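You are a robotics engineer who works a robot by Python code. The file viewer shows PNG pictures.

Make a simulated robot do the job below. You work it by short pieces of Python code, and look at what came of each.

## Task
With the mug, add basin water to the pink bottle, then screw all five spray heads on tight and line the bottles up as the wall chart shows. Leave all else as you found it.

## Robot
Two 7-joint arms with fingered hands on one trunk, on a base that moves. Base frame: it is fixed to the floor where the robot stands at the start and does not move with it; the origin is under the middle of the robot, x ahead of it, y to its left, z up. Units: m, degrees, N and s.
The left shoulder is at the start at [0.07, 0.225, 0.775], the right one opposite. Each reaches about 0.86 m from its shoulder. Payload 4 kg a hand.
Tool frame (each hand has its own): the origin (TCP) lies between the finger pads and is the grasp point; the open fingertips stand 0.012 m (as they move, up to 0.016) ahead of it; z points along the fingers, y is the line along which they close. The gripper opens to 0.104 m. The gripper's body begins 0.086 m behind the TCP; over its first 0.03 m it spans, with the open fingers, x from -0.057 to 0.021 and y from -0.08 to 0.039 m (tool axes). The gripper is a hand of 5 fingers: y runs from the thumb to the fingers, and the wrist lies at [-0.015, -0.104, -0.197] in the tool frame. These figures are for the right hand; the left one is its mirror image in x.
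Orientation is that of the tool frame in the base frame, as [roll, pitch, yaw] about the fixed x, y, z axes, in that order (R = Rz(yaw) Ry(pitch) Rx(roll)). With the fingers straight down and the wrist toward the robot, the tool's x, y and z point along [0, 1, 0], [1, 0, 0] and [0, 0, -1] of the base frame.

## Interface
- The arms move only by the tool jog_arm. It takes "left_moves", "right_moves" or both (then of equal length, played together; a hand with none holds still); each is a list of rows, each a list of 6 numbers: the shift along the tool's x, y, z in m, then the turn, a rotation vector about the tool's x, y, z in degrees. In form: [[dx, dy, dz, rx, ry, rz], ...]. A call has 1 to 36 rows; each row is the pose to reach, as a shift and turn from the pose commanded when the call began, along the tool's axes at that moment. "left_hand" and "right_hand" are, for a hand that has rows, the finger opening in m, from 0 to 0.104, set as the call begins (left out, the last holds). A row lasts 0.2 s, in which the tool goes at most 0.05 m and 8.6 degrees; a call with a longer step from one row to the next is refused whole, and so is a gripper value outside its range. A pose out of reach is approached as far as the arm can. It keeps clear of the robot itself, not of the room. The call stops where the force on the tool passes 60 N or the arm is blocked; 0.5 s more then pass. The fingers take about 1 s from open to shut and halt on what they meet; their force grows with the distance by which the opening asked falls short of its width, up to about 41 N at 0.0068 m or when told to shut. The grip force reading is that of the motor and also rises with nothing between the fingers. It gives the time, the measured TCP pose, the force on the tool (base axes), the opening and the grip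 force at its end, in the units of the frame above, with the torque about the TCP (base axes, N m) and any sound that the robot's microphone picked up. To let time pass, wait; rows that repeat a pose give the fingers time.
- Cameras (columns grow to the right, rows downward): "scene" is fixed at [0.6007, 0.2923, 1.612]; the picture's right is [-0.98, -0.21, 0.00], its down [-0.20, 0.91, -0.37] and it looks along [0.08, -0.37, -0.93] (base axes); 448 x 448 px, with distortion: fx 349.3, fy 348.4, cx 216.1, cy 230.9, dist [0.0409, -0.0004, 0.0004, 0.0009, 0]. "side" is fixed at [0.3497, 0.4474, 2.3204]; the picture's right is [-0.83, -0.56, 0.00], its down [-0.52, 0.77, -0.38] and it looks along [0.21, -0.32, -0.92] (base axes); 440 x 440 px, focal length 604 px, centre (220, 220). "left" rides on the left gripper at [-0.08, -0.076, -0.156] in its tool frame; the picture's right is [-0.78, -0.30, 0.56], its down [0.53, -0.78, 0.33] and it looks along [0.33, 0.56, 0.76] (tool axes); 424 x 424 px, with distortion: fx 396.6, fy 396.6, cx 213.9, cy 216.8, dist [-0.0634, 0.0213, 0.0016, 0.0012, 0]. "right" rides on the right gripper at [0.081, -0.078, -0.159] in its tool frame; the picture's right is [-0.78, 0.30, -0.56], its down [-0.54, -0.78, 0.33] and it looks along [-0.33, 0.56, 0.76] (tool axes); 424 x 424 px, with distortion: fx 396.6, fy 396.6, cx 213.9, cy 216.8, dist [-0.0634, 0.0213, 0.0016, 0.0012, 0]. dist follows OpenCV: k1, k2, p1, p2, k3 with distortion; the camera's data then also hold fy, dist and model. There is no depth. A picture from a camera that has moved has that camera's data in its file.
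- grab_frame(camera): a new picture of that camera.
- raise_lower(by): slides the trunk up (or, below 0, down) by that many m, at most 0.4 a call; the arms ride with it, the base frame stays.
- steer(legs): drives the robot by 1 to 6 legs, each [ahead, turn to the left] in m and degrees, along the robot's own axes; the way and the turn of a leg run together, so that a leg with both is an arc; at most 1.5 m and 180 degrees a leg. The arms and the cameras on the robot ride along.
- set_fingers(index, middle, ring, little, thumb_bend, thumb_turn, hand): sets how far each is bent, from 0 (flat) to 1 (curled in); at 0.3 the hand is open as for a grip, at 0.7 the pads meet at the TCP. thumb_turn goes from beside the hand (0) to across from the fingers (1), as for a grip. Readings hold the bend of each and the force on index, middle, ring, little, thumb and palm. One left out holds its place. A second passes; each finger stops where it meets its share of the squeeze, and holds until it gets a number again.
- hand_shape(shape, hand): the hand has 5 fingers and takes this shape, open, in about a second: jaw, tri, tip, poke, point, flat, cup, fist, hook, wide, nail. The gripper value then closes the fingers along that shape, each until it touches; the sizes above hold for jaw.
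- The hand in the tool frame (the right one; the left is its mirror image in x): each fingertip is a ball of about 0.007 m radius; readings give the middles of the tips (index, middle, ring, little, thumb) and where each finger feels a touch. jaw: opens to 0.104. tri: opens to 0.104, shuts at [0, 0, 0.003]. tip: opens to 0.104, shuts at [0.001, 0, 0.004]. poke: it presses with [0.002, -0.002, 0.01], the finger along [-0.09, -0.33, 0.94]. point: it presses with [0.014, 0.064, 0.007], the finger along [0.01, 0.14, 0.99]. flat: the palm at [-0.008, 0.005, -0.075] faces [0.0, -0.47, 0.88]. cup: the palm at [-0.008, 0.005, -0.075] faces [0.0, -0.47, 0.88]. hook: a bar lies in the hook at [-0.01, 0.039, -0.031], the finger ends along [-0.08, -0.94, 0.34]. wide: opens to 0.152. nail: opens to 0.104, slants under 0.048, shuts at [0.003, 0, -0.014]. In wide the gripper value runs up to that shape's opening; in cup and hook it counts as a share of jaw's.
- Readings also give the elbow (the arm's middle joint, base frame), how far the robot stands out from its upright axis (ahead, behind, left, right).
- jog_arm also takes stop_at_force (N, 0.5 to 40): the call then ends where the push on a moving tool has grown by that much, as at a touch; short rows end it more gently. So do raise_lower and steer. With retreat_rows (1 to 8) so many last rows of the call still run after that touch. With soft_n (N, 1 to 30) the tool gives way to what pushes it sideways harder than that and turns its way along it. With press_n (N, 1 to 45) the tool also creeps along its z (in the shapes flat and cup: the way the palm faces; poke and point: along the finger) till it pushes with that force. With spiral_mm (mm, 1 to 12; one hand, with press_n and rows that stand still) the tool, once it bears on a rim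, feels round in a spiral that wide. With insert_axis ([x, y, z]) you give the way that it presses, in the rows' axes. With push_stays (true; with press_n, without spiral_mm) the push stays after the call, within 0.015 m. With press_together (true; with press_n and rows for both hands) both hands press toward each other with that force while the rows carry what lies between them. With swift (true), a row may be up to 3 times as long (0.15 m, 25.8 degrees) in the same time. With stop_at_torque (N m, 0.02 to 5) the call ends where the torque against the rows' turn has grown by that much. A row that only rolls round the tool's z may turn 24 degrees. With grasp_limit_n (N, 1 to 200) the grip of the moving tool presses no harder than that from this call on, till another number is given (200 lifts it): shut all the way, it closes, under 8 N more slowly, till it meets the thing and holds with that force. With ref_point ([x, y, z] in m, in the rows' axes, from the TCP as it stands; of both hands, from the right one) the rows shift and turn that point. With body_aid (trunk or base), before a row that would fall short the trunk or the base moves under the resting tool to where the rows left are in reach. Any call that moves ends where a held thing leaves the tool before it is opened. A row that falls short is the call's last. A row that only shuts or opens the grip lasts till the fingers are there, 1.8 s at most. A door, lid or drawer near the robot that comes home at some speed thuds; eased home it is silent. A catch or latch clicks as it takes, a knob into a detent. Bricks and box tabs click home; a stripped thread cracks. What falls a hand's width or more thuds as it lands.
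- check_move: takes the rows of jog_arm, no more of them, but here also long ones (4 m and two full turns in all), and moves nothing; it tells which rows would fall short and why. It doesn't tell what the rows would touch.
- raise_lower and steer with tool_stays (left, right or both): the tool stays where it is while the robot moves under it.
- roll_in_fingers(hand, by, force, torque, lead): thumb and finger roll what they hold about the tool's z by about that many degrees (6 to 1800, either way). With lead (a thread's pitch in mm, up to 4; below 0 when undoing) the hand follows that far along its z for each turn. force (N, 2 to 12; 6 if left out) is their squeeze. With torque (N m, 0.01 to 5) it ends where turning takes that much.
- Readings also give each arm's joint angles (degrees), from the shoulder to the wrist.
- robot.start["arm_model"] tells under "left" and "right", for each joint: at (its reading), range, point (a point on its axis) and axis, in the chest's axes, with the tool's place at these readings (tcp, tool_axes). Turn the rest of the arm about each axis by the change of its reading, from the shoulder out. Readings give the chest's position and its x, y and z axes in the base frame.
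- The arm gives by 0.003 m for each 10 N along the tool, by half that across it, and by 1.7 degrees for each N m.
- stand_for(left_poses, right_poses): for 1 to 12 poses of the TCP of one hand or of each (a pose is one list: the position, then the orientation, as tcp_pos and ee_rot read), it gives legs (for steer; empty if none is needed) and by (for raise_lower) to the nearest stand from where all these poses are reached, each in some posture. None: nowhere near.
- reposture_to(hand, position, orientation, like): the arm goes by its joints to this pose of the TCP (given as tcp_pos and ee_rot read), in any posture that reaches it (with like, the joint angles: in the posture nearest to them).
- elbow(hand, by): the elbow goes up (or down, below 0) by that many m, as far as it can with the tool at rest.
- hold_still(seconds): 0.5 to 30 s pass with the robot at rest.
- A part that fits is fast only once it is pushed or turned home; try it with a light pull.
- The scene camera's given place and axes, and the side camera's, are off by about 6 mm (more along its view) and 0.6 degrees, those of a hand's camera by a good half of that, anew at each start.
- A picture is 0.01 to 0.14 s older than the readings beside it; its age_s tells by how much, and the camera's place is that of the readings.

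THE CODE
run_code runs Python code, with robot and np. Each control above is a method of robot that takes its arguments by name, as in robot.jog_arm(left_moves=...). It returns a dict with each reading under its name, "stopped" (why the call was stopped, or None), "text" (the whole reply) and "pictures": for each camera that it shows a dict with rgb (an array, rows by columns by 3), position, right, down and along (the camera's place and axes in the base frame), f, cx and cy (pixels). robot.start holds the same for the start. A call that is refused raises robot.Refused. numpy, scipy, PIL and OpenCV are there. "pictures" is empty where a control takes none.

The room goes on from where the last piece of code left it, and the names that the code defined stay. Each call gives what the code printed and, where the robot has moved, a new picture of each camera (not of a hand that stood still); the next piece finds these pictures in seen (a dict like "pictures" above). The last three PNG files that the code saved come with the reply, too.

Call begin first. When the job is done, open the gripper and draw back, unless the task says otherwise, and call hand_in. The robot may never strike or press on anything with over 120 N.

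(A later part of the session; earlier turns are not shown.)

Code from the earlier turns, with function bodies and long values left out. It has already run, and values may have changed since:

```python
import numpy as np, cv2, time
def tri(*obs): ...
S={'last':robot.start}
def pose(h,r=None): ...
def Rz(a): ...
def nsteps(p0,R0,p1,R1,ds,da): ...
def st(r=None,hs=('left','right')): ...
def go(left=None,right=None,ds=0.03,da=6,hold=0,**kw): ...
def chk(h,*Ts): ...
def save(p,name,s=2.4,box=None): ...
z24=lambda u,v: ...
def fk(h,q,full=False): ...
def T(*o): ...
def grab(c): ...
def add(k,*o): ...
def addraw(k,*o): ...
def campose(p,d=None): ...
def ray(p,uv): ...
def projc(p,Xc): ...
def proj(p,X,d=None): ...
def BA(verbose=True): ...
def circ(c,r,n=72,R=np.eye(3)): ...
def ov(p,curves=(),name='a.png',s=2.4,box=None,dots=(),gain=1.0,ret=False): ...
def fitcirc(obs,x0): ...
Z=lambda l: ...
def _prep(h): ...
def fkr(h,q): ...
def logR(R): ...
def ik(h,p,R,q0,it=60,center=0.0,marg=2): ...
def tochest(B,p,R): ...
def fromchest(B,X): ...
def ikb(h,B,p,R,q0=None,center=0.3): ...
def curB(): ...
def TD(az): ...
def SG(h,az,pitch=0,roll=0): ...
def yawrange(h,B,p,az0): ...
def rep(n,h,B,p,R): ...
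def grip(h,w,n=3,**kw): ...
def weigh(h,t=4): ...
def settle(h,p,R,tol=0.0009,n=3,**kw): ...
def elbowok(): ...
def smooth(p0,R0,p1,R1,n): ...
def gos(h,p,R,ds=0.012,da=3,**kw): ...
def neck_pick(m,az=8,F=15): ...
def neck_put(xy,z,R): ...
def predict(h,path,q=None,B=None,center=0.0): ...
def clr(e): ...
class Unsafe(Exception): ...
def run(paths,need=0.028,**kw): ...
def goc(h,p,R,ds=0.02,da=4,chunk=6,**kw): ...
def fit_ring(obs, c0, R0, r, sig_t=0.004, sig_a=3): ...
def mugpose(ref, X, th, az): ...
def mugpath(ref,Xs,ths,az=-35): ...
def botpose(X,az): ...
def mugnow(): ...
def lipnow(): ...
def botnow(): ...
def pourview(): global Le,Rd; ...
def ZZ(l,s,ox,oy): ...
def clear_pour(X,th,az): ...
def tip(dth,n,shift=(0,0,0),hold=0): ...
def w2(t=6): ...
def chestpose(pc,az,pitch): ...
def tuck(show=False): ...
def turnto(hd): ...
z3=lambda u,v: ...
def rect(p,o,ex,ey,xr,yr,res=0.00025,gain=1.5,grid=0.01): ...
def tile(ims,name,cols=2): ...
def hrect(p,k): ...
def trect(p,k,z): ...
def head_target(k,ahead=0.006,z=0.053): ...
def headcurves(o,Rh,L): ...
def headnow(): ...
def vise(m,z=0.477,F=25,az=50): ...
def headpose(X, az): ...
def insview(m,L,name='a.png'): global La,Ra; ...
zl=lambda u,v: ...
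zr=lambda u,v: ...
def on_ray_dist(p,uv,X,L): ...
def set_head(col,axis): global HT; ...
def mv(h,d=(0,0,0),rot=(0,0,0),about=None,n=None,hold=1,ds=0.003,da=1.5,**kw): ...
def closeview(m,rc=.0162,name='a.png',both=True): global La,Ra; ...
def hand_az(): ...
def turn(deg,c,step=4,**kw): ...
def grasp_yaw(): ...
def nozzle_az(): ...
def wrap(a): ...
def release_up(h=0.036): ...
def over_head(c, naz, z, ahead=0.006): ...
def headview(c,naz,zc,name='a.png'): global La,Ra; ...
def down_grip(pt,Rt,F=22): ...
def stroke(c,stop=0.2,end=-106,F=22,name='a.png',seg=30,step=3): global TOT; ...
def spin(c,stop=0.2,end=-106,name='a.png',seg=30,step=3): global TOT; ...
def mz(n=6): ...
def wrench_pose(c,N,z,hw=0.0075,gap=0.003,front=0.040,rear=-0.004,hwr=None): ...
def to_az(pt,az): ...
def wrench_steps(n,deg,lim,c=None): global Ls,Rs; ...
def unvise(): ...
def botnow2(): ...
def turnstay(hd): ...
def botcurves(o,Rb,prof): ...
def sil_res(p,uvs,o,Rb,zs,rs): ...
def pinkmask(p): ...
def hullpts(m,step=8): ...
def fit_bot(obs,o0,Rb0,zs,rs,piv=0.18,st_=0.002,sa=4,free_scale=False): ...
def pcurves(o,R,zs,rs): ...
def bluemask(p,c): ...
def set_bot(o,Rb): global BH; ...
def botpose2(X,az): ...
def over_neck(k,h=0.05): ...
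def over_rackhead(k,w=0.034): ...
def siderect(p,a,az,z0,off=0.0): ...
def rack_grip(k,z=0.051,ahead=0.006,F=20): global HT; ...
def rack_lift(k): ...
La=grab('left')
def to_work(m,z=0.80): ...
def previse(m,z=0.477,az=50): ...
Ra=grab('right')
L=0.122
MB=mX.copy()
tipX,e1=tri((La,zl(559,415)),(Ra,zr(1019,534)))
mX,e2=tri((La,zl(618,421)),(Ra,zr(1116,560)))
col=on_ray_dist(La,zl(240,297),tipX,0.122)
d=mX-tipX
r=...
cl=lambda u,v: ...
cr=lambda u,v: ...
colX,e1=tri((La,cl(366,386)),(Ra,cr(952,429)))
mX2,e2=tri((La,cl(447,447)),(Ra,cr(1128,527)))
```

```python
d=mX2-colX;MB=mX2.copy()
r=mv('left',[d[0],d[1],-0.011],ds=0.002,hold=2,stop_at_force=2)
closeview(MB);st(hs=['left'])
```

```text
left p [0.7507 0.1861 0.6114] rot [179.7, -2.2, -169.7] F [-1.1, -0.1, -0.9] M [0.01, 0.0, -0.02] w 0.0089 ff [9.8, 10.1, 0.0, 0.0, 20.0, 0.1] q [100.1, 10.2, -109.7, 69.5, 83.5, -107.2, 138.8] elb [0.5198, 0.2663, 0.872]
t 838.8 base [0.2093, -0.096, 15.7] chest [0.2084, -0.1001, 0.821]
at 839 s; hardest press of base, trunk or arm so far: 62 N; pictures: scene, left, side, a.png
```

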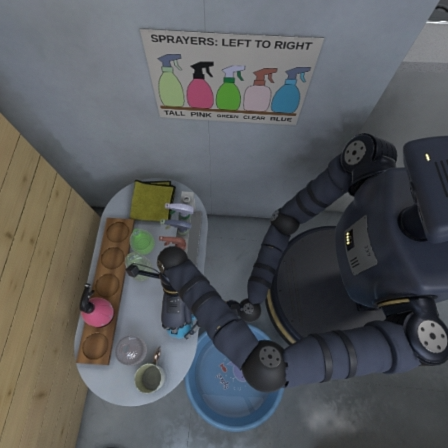

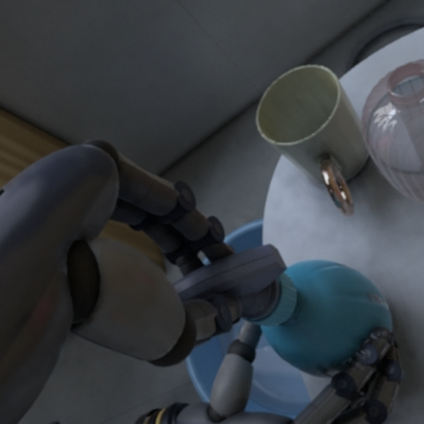

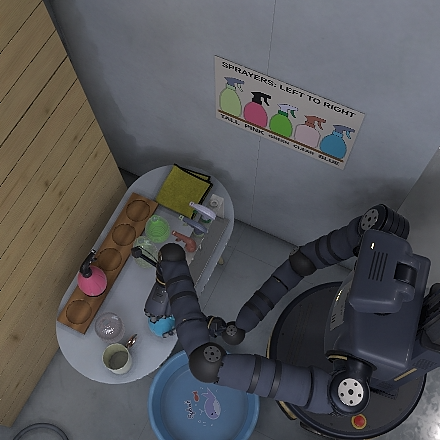

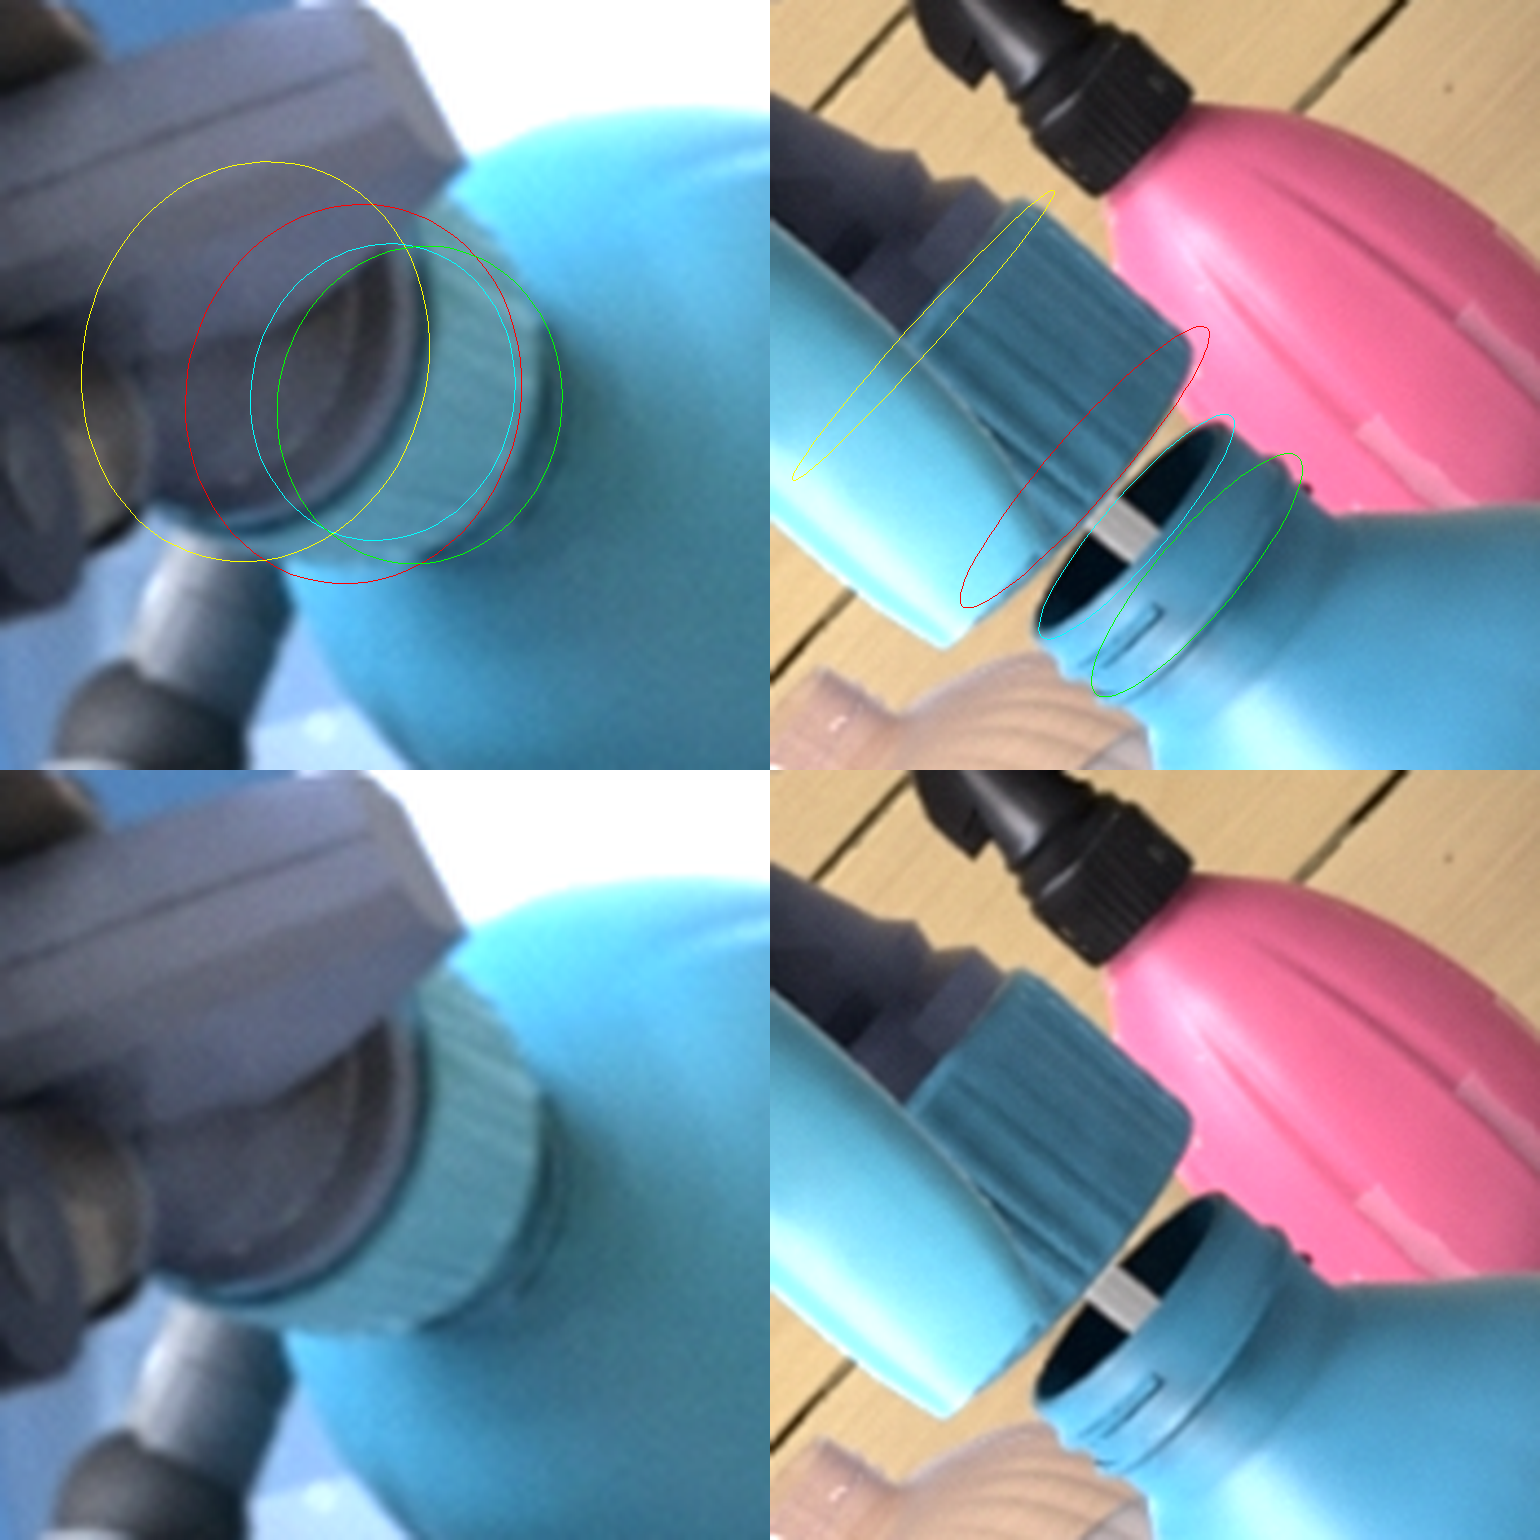

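```python
z0=pose('left')[0][2]
r=mv('left',[0,0,-0.022],ds=0.0012,hold=1,stop_at_force=3);weigh('left',0.6)
print('sank',z0-pose('left')[0][2],headnow()[0]-MB,r['text'][-200:]);closeview(MB);st()
```

```text
STOPPED: stopped in row 16 (left hand): the force on the tool changed by as much as was asked; the commanded pose now lies on the row's line, as far along as the tool got
left mean F [-0.61, -0.45, 0.96] M [-0.03, 0.03, 0.02] ff [9.6, 10.2, 0.0, 0.0, 20.2, 0.0]
sank 0.015800000000000036 [ 0.0001 -0.0006 -0.0088] nk or arm so far: 62 N
stops so far: 2
stopped in row 16 (left hand): the force on the tool changed by as much as was asked; the commanded pose now lies on the row's line, as far along as the tool got
left p [0.7505 0.1868 0.5956] rot [179.7, -2.2, -169.7] F [-1.2, -0.3, 0.5] M [-0.03, 0.03, 0.02] w 0.0088 ff [9.6, 10.2, 0.0, 0.0, 20.2, 0.0] q [98.5, 10.2, -110.0, 69.4, 82.5, -106.2, 139.4] elb [0.5151, 0.2631, 0.8615]
right p [0.7524 0.1847 0.4766] rot [179.3, -77.6, 50.8] F [0.1, 0.4, -0.2] M [-0.09, 0.0, 0.02] w 0.0889 ff [10.2, 7.8, 3.0, 0.0, 21.9, 0.0] q [30.4, -6.0, -69.3, 68.4, -54.8, -67.7, 172.8] elb [0.486, -0.2008, 0.5459]
t 843.1 base [0.2093, -0.096, 15.7] chest [0.2083, -0.1002, 0.821]
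at 843 s; hardest press of base, trunk or arm so far: 62 N; pictures: scene, left, side, a.png
```

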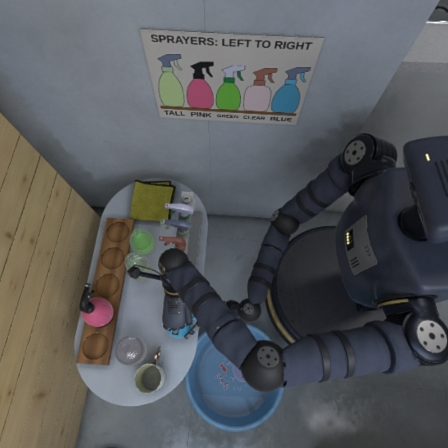

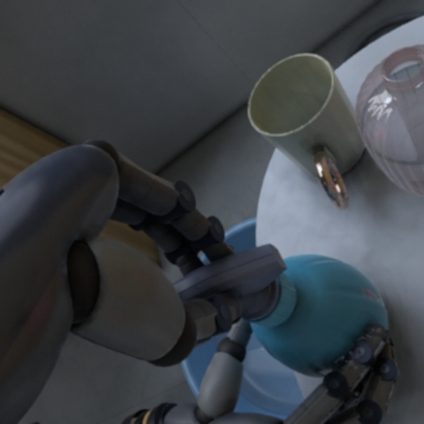

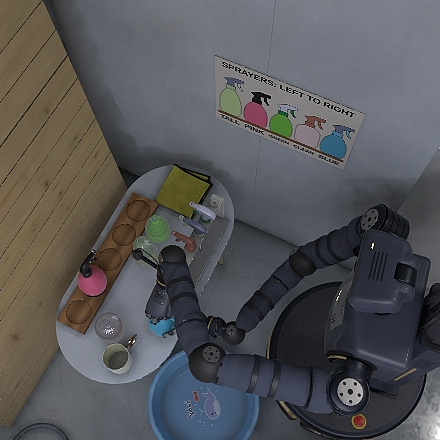

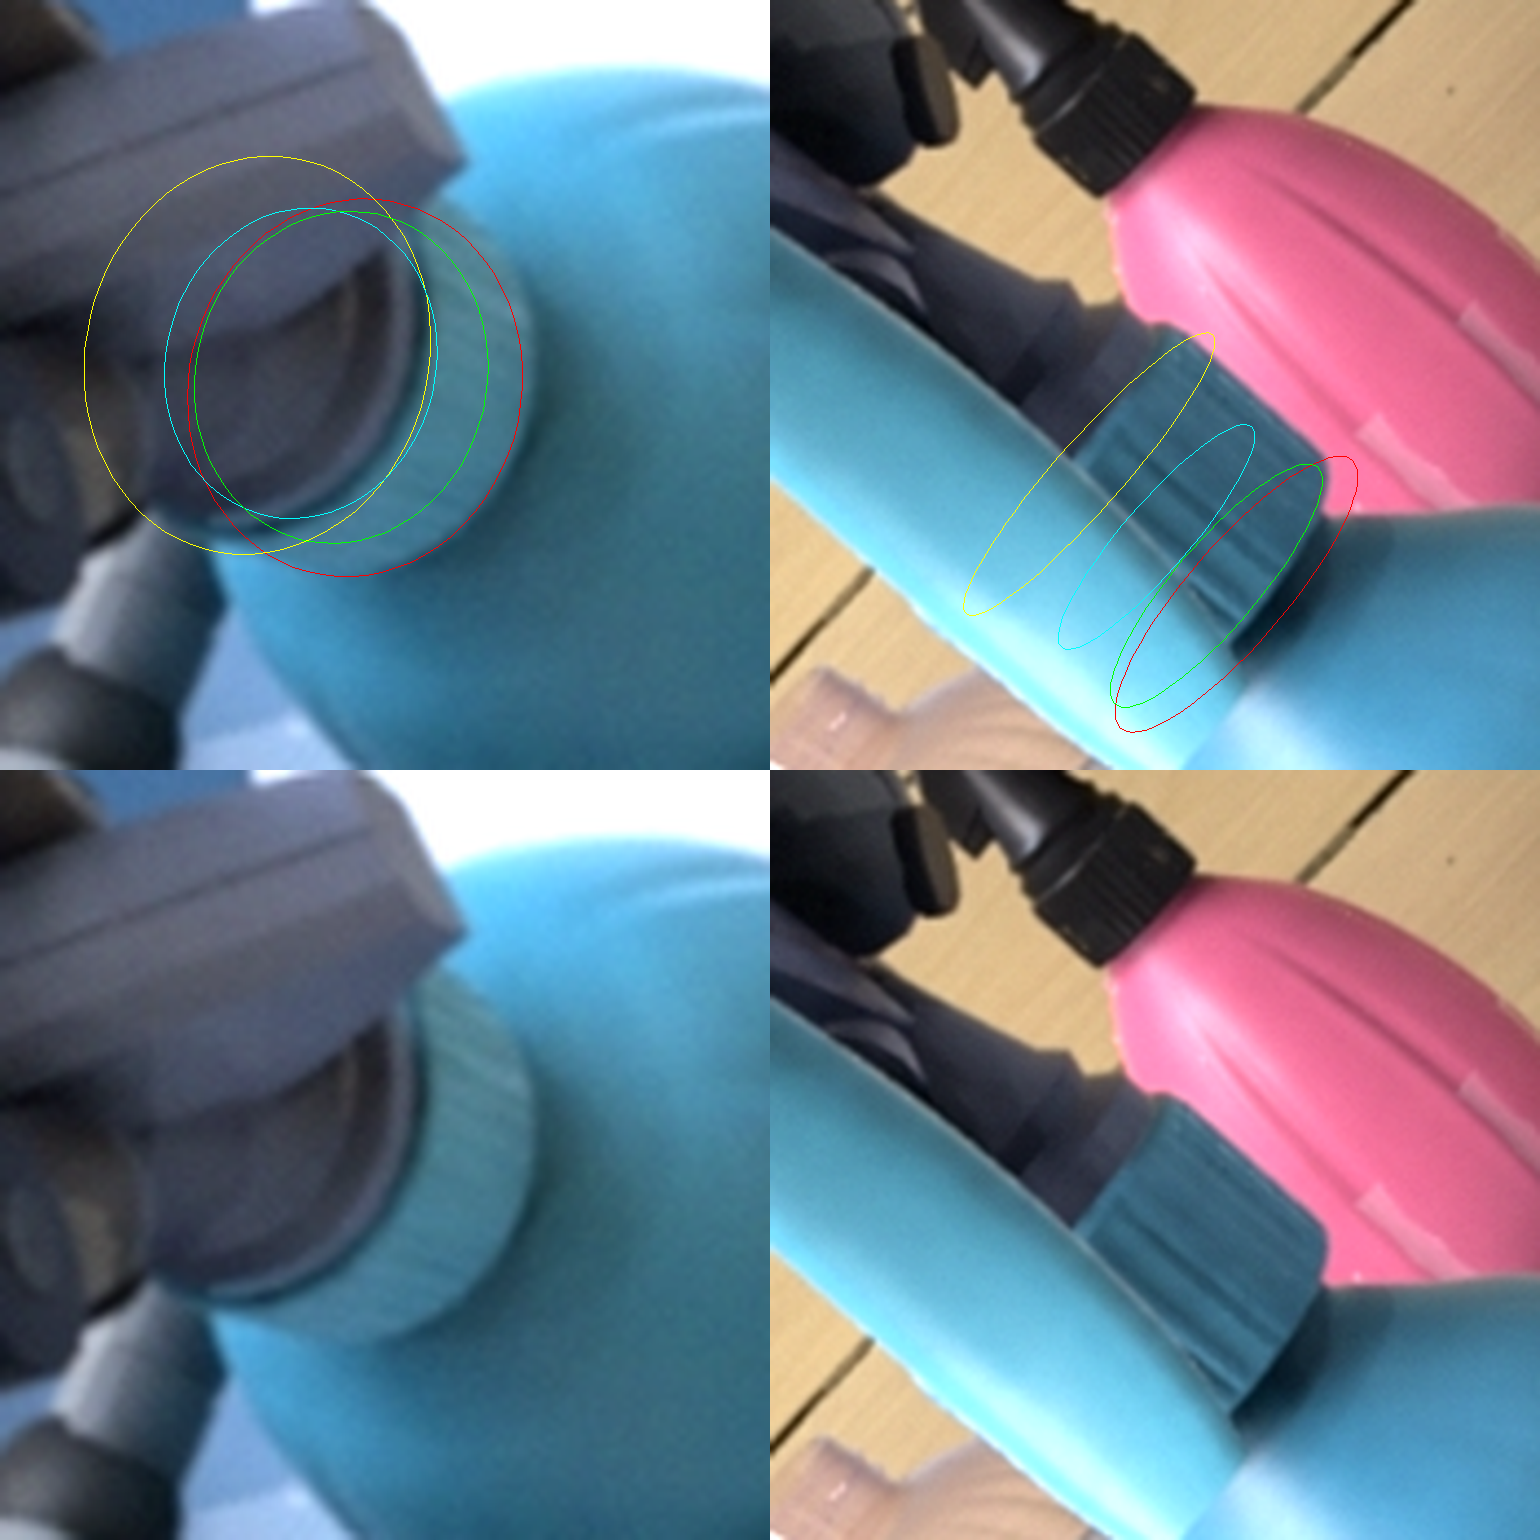

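```python
AXP=MB[:2].copy();TOT=0
hit=spin(AXP);print(nozzle_az());st()
```

```text
az 100.3 -> 70.3 z 0.5943 F [-0.53, 0.86, 2.08] M [0.01, 0.0, 0.02] RM [-0.05, -0.04, -0.01] ff [11.6, 8.4, 0.0, 0.1, 20.0, 0.0] tips [0.0107, 0.0094, -0.0149]
az 70.3 -> 40.2 z 0.5945 F [0.11, -0.13, 2.68] M [0.02, -0.03, 0.05] RM [-0.09, -0.1, -0.04] ff [11.2, 9.1, 0.0, 0.1, 20.3, 0.0] tips [0.0101, 0.0099, -0.0146]
az 40.2 -> 10.5 z 0.5940 F [-0.57, 0.74, 2.76] M [0.03, -0.01, 0.06] RM [-0.1, -0.07, -0.07] ff [10.5, 9.2, 0.1, 0.0, 19.9, 0.0] tips [0.0103, 0.0099, -0.0146]
az 10.5 -> -19.8 z 0.5938 F [0.21, 1.54, 3.3] M [0.03, -0.02, 0.0] RM [-0.06, -0.05, -0.05] ff [10.4, 9.3, 0.1, 0.1, 20.0, 0.0] tips [0.0103, 0.0099, -0.0146]
az -19.8 -> -49.6 z 0.5946 F [0.41, 1.81, 2.27] M [-0.01, -0.02, 0.0] RM [-0.04, -0.03, -0.04] ff [10.4, 8.9, 0.0, 0.1, 20.4, 0.0] tips [0.0103, 0.009, -0.0141]
az -49.6 -> -79.4 z 0.5930 F [1.72, 2.01, 3.0] M [-0.01, -0.03, 0.03] RM [-0.04, -0.11, -0.04] ff [10.2, 9.2, 0.0, 0.1, 20.5, 0.1] tips [0.0097, 0.009, -0.0155]
az -79.4 -> -106.2 z 0.5937 F [1.38, 1.45, 2.26] M [0.02, 0.0, 0.0] RM [-0.07, -0.08, -0.01] ff [10.3, 9.4, 0.0, 0.0, 21.2, 0.1] tips [0.0097, 0.009, -0.0155]
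total 206.50506156174833 hit False
-14.106635161429733
left p [0.7588 0.1799 0.5937] rot [179.5, -1.9, -16.2] F [2.1, 1.5, 2.3] M [0.02, 0.0, 0.0] w 0.0089 ff [10.3, 9.4, 0.0, 0.0, 21.2, 0.1] q [84.9, 21.9, -84.7, 49.0, 121.7, -91.0, -95.4] elb [0.488, 0.3202, 0.7947]
right p [0.7519 0.1837 0.4764] rot [178.9, -77.6, 51.0] F [-1.9, -0.8, 0.6] M [-0.07, -0.08, -0.01] w 0.0889 ff [10.2, 7.9, 3.1, 0.0, 22.1, 0.0] q [30.4, -6.0, -69.3, 68.5, -54.9, -67.9, 172.8] elb [0.4836, -0.2007, 0.5458]
t 861.2 base [0.2093, -0.096, 15.7] chest [0.2082, -0.1003, 0.821]
at 861 s; hardest press of base, trunk or arm so far: 62 N; pictures: scene, left, side, a.png
```

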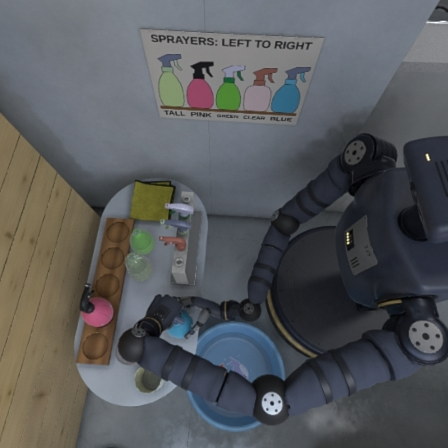

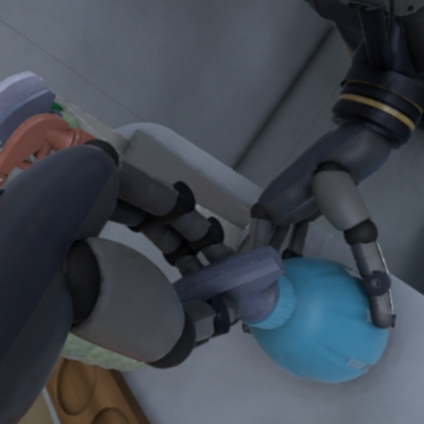

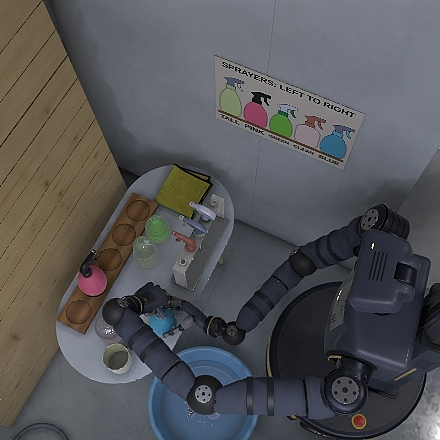

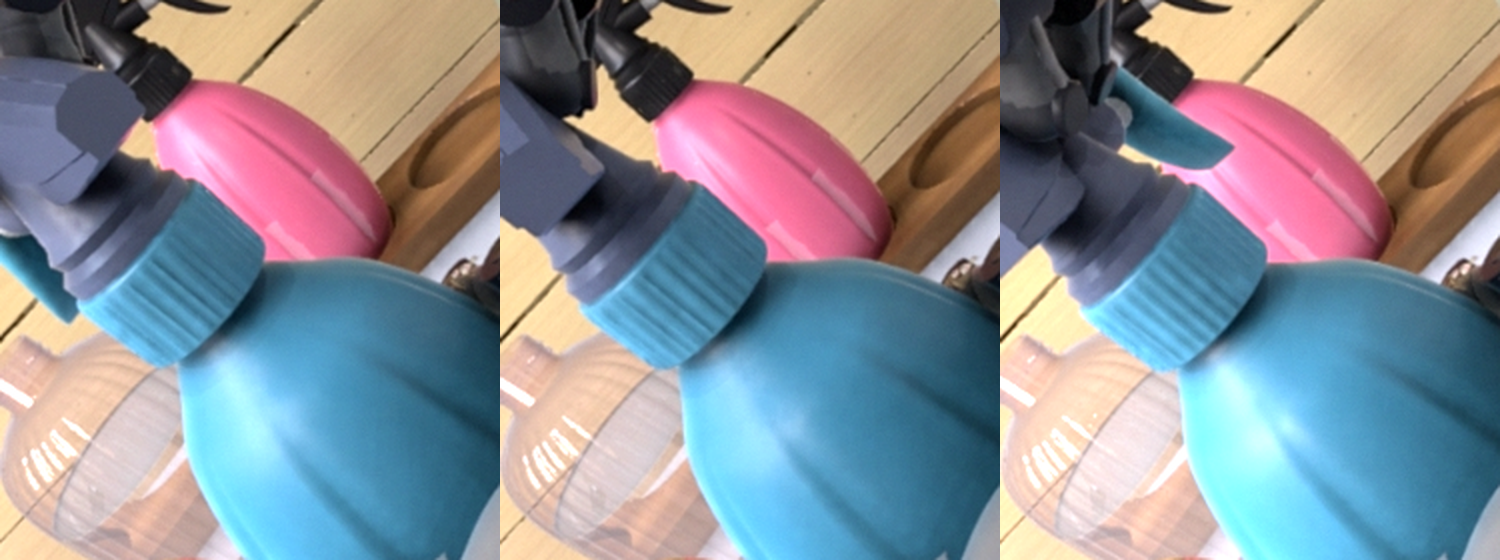

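```python
hit=stroke(AXP);print(nozzle_az());st()
```

```text
left w 0.036 f 0.1 [0.0, 0.1, 0.1, 0.1, 0.0, 0.1] F [0.8, 1.2, 0.0] M [0.01, 0.03, -0.01] tips [[-0.0086, 0.0251, 0.004], [0.0091, 0.0237, 0.0039], [0.0252, -0.0074, -0.0557], [0.0371, -0.0071, -0.0636], [0.0001, -0.0266, 0.003]]
settled left [-0.0013  0.0003 -0.001 ] [-0.   0.3  0.2]
left w 0.0097 f 22.1 [9.8, 10.6, 0.0, 0.0, 20.3, 0.0] F [0.9, 0.5, -0.1] M [0.03, -0.02, 0.0] tips [[-0.0081, 0.0111, 0.0037], [0.0074, 0.0124, 0.0037], [0.0248, -0.0074, -0.0611], [0.0363, -0.0081, -0.066], [0.001, -0.0134, 0.0038]]
az 75.9 -> 45.8 z 0.5930 F [0.19, 0.49, 3.3] M [-0.03, 0.0, 0.06] RM [-0.14, -0.06, 0.0] ff [10.9, 11.0, 0.1, 0.0, 21.8, 0.0] tips [0.0131, 0.0119, -0.0134]
az 45.8 -> 15.6 z 0.5933 F [0.32, 0.58, 3.08] M [0.03, -0.02, 0.01] RM [-0.11, -0.1, -0.04] ff [10.2, 11.6, 0.0, 0.0, 21.3, 0.0] tips [0.0114, 0.0119, -0.0134]
az 15.6 -> -14.2 z 0.5934 F [0.35, 0.28, 2.41] M [0.02, -0.03, 0.0] RM [-0.11, -0.03, -0.05] ff [10.1, 11.4, 0.1, 0.0, 21.4, 0.0] tips [0.0114, 0.0119, -0.0134]
az -14.2 -> -44.4 z 0.5913 F [0.39, 0.37, 2.45] M [0.04, 0.0, 0.02] RM [-0.17, -0.12, -0.07] ff [11.3, 11.3, 0.0, 0.0, 22.4, 0.0] tips [0.0107, 0.0107, -0.0134]
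az -44.4 -> -74.5 z 0.5923 F [0.27, 1.0, 3.27] M [0.01, 0.0, -0.02] RM [-0.16, -0.14, -0.06] ff [11.2, 10.9, 0.1, 0.0, 22.7, 0.0] tips [0.0107, 0.0107, -0.0134]
az -74.5 -> -104.5 z 0.5901 F [-0.06, 0.75, 2.88] M [0.02, 0.0, 0.05] RM [-0.06, -0.06, -0.04] ff [11.3, 11.0, 0.2, 0.0, 23.0, 0.0] tips [0.0107, 0.011, -0.0143]
total 386.9026180793537 hit False
-195.3438814743759
left p [0.7475 0.1845 0.5901] rot [179.6, 0.4, -14.5] F [-0.6, 0.4, 2.0] M [0.02, 0.0, 0.05] w 0.0103 ff [11.3, 11.0, 0.2, 0.0, 23.0, 0.0] q [83.5, 23.3, -82.7, 51.0, 119.8, -92.0, -91.9] elb [0.4849, 0.3249, 0.7886]
right p [0.7531 0.185  0.4772] rot [179.1, -77.7, 50.9] F [0.1, -0.2, 0.3] M [-0.06, -0.06, -0.04] w 0.0885 ff [10.6, 8.0, 3.3, 0.0, 21.9, 0.0] q [30.4, -6.0, -69.4, 68.1, -54.9, -67.8, 173.1] elb [0.4903, -0.1979, 0.5445]
t 892.7 base [0.2093, -0.096, 15.7] chest [0.2079, -0.0988, 0.8224]
at 893 s; hardest press of base, trunk or arm so far: 62 N; pictures: scene, left, side, a.png
```

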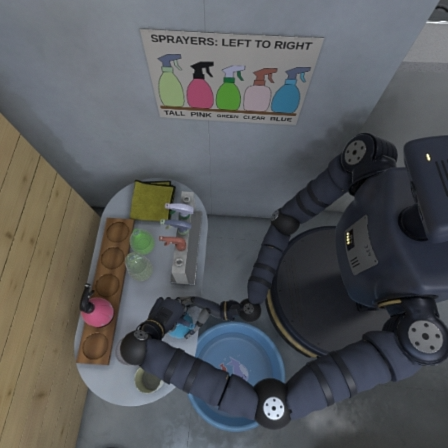

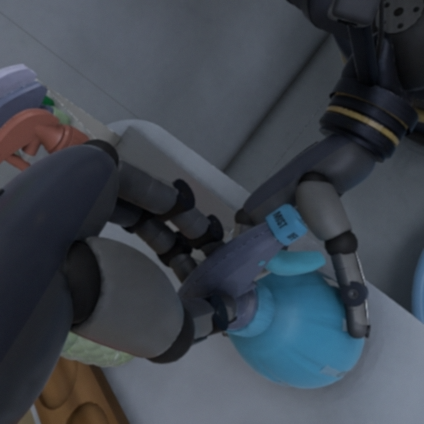

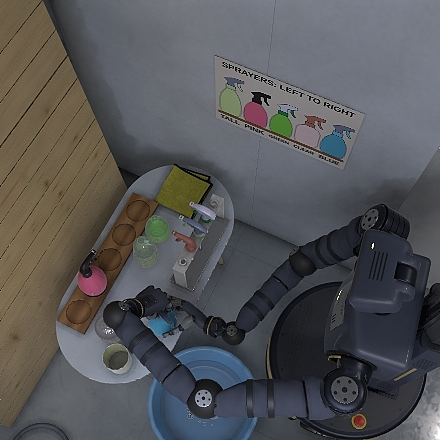

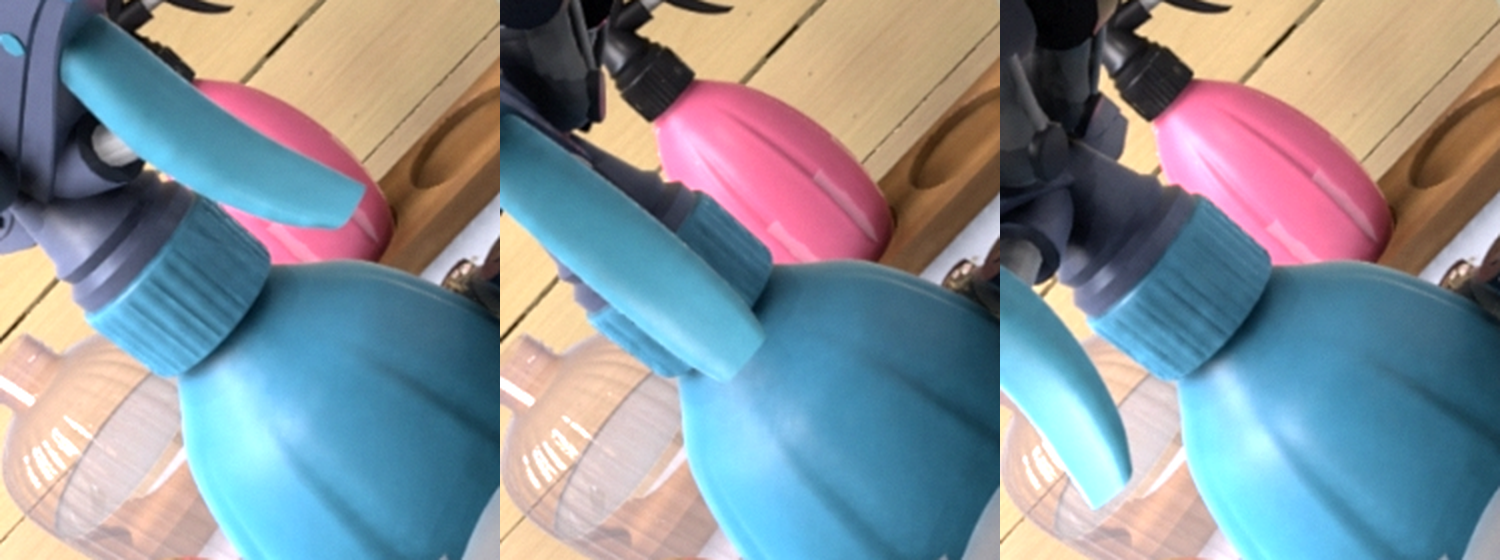

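```python
grip('right',0.0,n=3,grasp_limit_n=40)
hit=stroke(AXP,F=30,seg=15,step=2.5);print(nozzle_az());st()
```

```text
right w 0.0888 f 40.0 [20.3, 12.0, 5.7, 0.0, 38.0, 0.1] F [-0.5, -0.8, 0.9] M [-0.09, -0.04, -0.02] tips [[0.0058, 0.0476, 0.0052], [-0.0101, 0.0499, 0.0049], [-0.0278, 0.0494, -0.0006], [-0.0424, 0.0447, -0.0134], [0.0012, -0.0453, 0.0038]]
left w 0.0356 f 0.0 [0.0, 0.0, 0.0, 0.0, 0.0, 0.1] F [-0.3, 0.2, 0.2] M [-0.04, 0.02, -0.01] tips [[-0.0087, 0.0254, 0.0039], [0.0096, 0.0255, 0.0033], [0.0249, -0.0069, -0.0546], [0.0366, -0.0079, -0.0621], [0.0, -0.0255, 0.0028]]
settled left [ 0.0005  0.0002 -0.0007] [-0.   0.2 -0.2]
left w 0.0088 f 29.6 [14.6, 15.1, 0.0, 0.0, 27.8, 0.0] F [-0.2, 1.0, -0.3] M [0.01, -0.04, 0.07] tips [[-0.0073, 0.0113, 0.004], [0.0073, 0.0107, 0.0028], [0.0256, -0.0075, -0.062], [0.0359, -0.0082, -0.0675], [-0.0012, -0.0125, 0.0014]]
az 75.3 -> 60.6 z 0.5882 F [-0.07, 0.65, 3.35] M [0.0, -0.06, 0.01] RM [-0.1, -0.04, -0.06] ff [14.9, 15.6, 0.0, 0.1, 28.6, 0.1] tips [0.0113, 0.0107, -0.0125]
az 60.6 -> 45.6 z 0.5884 F [-0.21, 1.26, 3.06] M [0.01, -0.06, 0.05] RM [-0.03, -0.03, -0.06] ff [14.2, 16.2, 0.0, 0.0, 28.4, 0.1] tips [0.0113, 0.0107, -0.0125]
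az 45.6 -> 30.8 z 0.5886 F [0.9, 1.2, 2.61] M [0.04, -0.04, 0.19] RM [-0.09, -0.1, -0.16] ff [18.6, 11.6, 0.0, 0.1, 28.5, 0.1] tips [0.0119, 0.0103, -0.0133]
up): [-0.317, 0.623]
robot x, y, heading: [0.2093, -0.0959, 15.7]
stands out: [0.648, 0.27, 0.461, 0.308]
chest position: [0.2083, -0.1006, 0.8187]
chest axes: [[0.9632, 0.2689, 0.0004], [-0.2689, 0.9632, -0.0001], [-0.0004, 0.0, 1.0]]
hardest press of base, trunk or arm so far: 62 N
stops so far: 2
total 431.4026180793537 hit True
124.97856896888946
left p [0.7505 0.1895 0.5886] rot [179.5, 0.0, 120.8] F [1.6, 1.3, 2.9] M [0.04, -0.04, 0.19] w 0.0088 ff [18.6, 11.6, 0.0, 0.1, 28.5, 0.1] q [96.2, 33.3, -104.0, 100.8, 54.9, -76.0, 90.3] elb [0.4485, 0.3733, 0.8459]
right p [0.7509 0.184  0.4775] rot [179.1, -77.7, 50.7] F [-1.3, -0.7, 2.4] M [-0.09, -0.1, -0.16] w 0.0885 ff [19.9, 12.2, 5.3, 0.1, 38.3, 0.0] q [30.4, -6.0, -69.1, 69.0, -54.7, -68.2, 172.2] elb [0.4883, -0.1977, 0.5394]
t 915.3 base [0.2093, -0.0959, 15.7] chest [0.2083, -0.1006, 0.8187]
at 915 s; hardest press of base, trunk or arm so far: 62 N; pictures: scene, left, side, a.png
```

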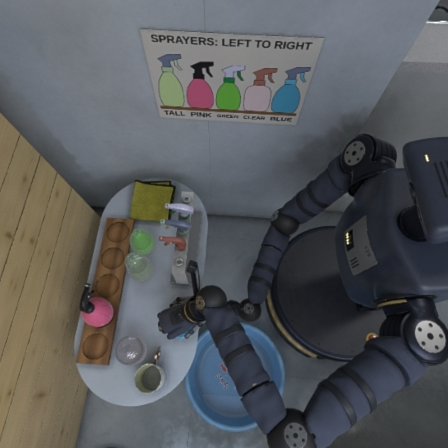

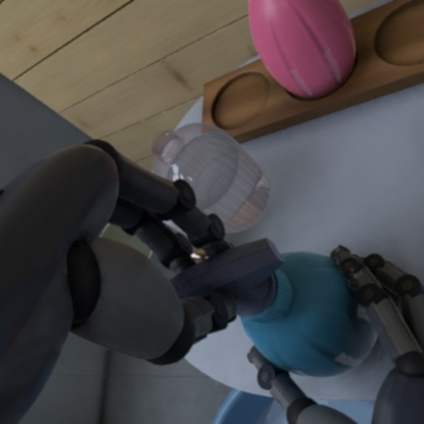

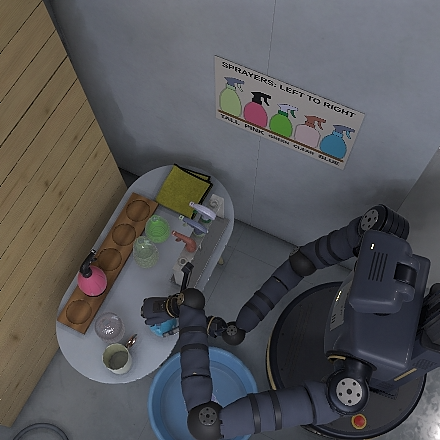

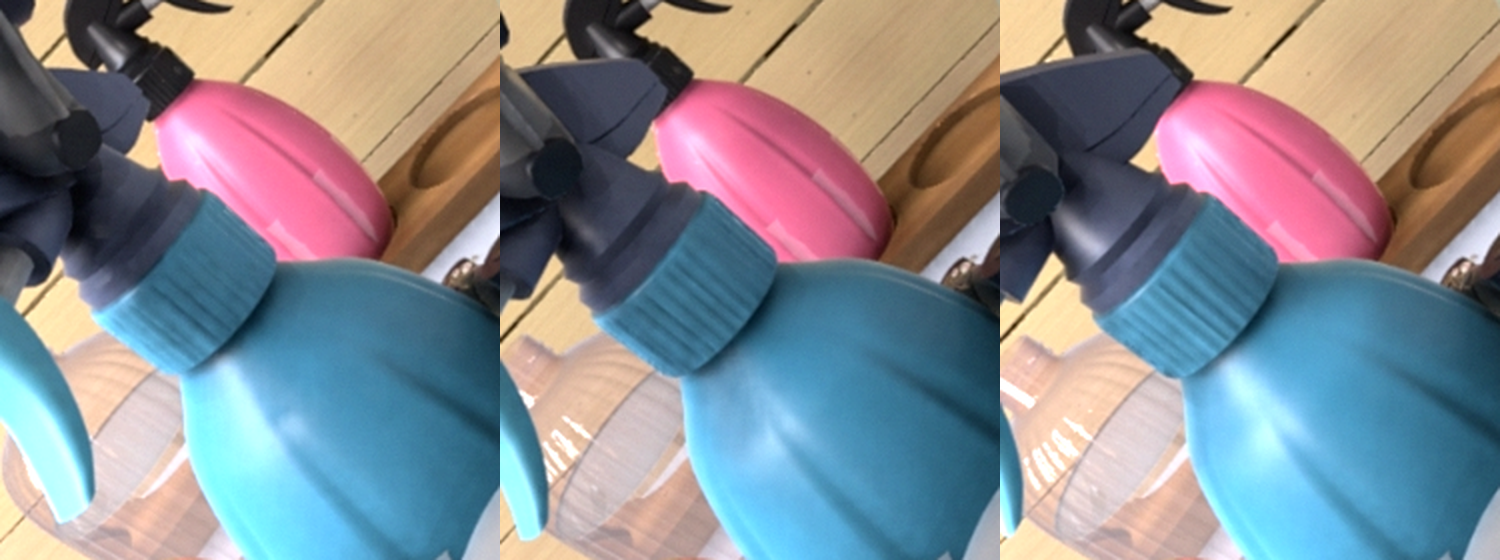

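```python
N=nozzle_az()-1;ZC=0.5377
release_up(0.038)
pt,az,w=wrench_pose(AXP,N,ZC+0.054,hw=0.0085,hwr=0.009,front=0.031,rear=-0.014);print(pt,az,w)
grip('left',w,n=3,grasp_limit_n=200)
to_az(pt+[0,0,0.036],az)
def wrenchview(c,N,zc,pt,az,name='a.png'):
    global La,Ra
    La=grab('left');Ra=grab('right');cs=headcurves(np.r_[c[:2],zc],Rz(N),0.0);t=np.array(S['last']['left_fingertips'])
    cs+=[circ(pt+TD(az)@t[i],0.007) for i in (0,1,4)]
    tile([ov(La,cs,gain=1.8,s=3,box=(140,160,404,424),ret=True),ov(Ra,cs,gain=1.5,s=2.6,box=(0,20,304,324),ret=True)],name)
wrenchview(AXP,N,ZC,pt,az);st(hs=['left'])
```

```text
left w 0.0368 f 0.0 [0.0, 0.0, 0.1, 0.1, 0.0, 0.0] F [-0.2, -0.9, 0.2] M [-0.01, 0.04, 0.02] tips [[-0.0093, 0.0255, 0.0036], [0.0086, 0.025, 0.0037], [0.0251, -0.0074, -0.0566], [0.0368, -0.0085, -0.0621], [0.0004, -0.0266, 0.0033]]
[0.7513 0.1965 0.5917] -8.039699755365064 0.043238535970096234
left w 0.0426 f 0.1 [0.0, 0.0, 0.0, 0.0, 0.0, 0.1] F [1.1, 0.4, -0.1] M [-0.01, 0.01, 0.01] tips [[-0.0093, 0.0288, 0.0036], [0.0085, 0.029, 0.0049], [0.0251, -0.0074, -0.0566], [0.0368, -0.0085, -0.0621], [-0.0001, -0.0303, 0.003]]
settled left [0.     0.0001 0.0001] [-0.  -0.1  0. ]
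left p [0.7513 0.1966 0.6278] rot [179.9, 0.0, 82.0] F [0.3, -0.5, -0.2] M [0.02, -0.03, -0.03] w 0.0426 ff [0.1, 0.1, 0.0, 0.1, 0.0, 0.1] q [98.1, 43.6, -100.4, 99.6, 72.0, -53.8, 40.3] elb [0.3978, 0.4091, 0.8525]
t 922.1 base [0.2093, -0.096, 15.7] chest [0.2089, -0.0983, 0.8212]
at 922 s; hardest press of base, trunk or arm so far: 62 N; pictures: scene, left, side, a.png
```

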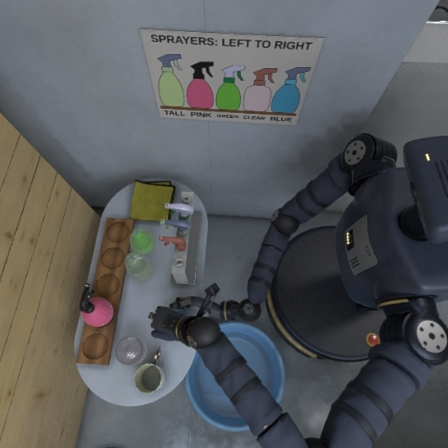

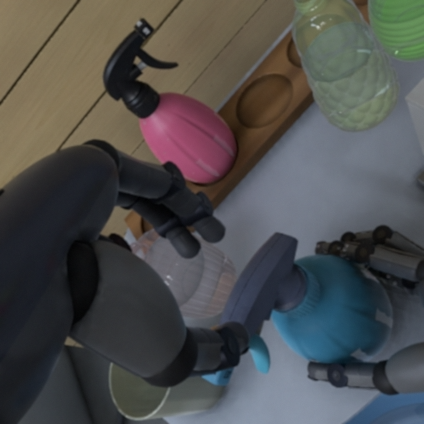

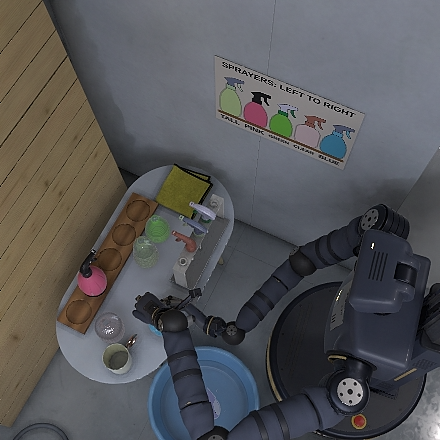

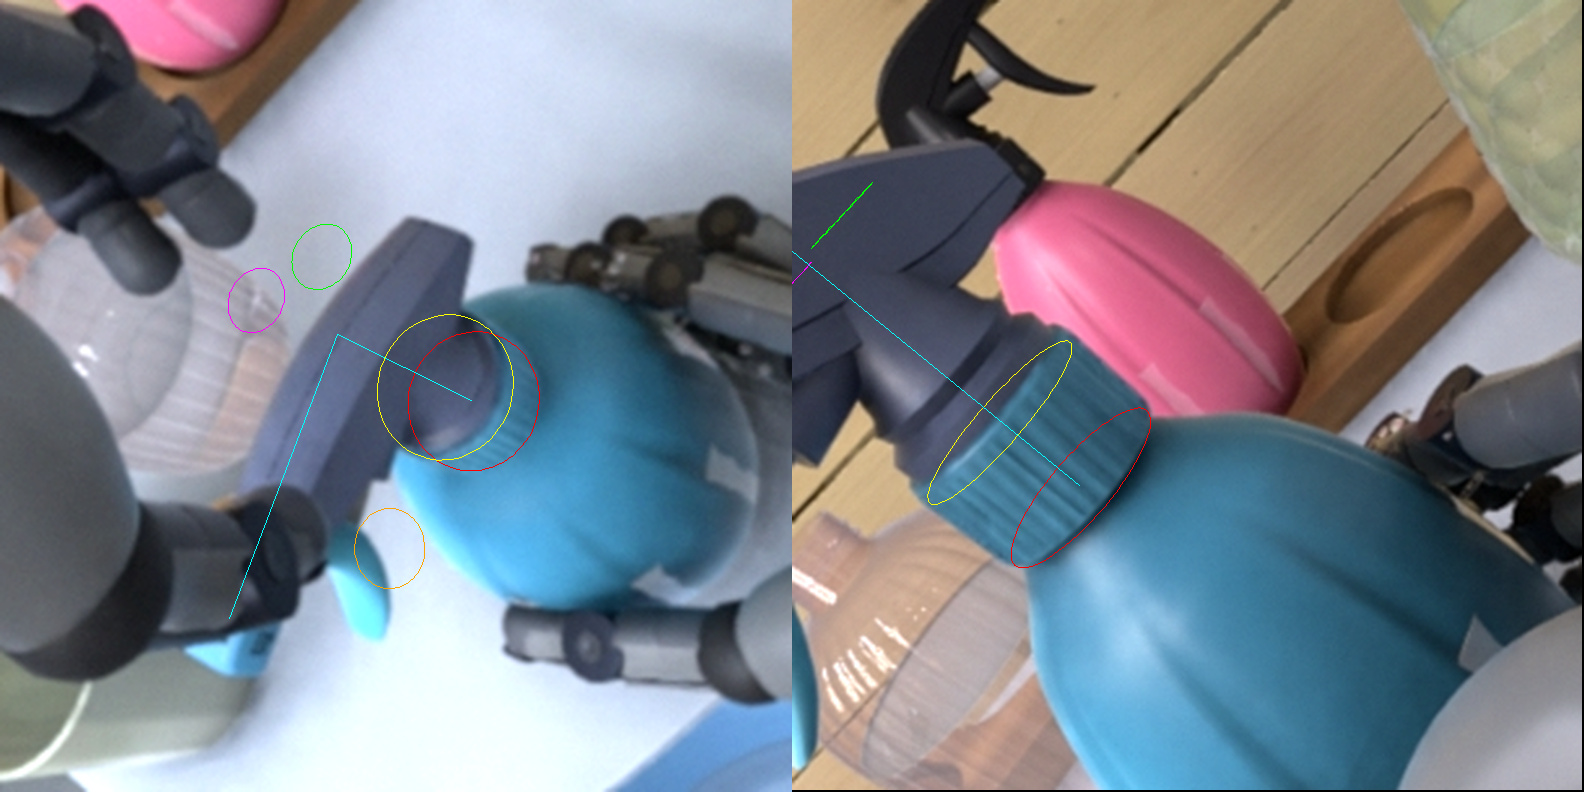

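```python
r=mv('left',[0,0,-0.036],ds=0.004,stop_at_force=2.5);st(hs=['left'])
Rs=[];Ls=[]
if not r['stopped']:
    o=wrench_steps(7,3,0.10)
    o=wrench_steps(7,4,0.5,AXP)
tile([ov(p,gain=1.6,s=1.6,box=(0,40,280,320),ret=True) for p in Rs[-6:]],'a.png',3)
```

```text
left p [0.7527 0.1969 0.5916] rot [179.9, 0.3, 81.6] F [-0.1, -0.1, 0.2] M [0.0, 0.02, -0.03] w 0.0426 ff [0.0, 0.0, 0.0, 0.0, 0.1, 0.0] q [94.1, 43.3, -101.3, 99.2, 67.8, -50.8, 41.8] elb [0.4026, 0.4079, 0.8351]
t 924.3 base [0.2093, -0.096, 15.7] chest [0.2089, -0.0983, 0.8212]
az -11.1 Mz [-0.01 -0.02] F [-0.11  0.22  0.  ] ff [0.1, 0.0, 0.1] []
az -14.3 Mz [0.01 0.01] F [-0.16  0.12 -0.24] ff [0.0, 0.0, 0.0] []
az -17.0 Mz [ 0.03 -0.03] F [0.08 0.04 0.23] ff [0.4, 0.1, 0.1] []
az -20.1 Mz [ 0.11 -0.07] F [ 0.31 -0.25 -0.58] ff [1.9, 0.0, 1.6] []
az -22.9 Mz [ 0.27 -0.21] F [ 1.27 -0.3  -0.09] ff [5.7, 0.0, 4.6] []
az -26.8 Mz [ 0.33 -0.33] F [ 0.05 -0.54 -0.08] ff [6.4, 0.0, 6.3] []
az -30.4 Mz [ 0.43 -0.43] F [ 0.17  0.31 -0.01] ff [8.5, 0.0, 8.1] []
az -34.1 Mz [ 0.57 -0.51] F [ 0.22 -0.16  0.97] ff [10.1, 0.0, 9.9] []
at 943 s; hardest press of base, trunk or arm so far: 62 N; pictures: scene, left, side, a.png
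```

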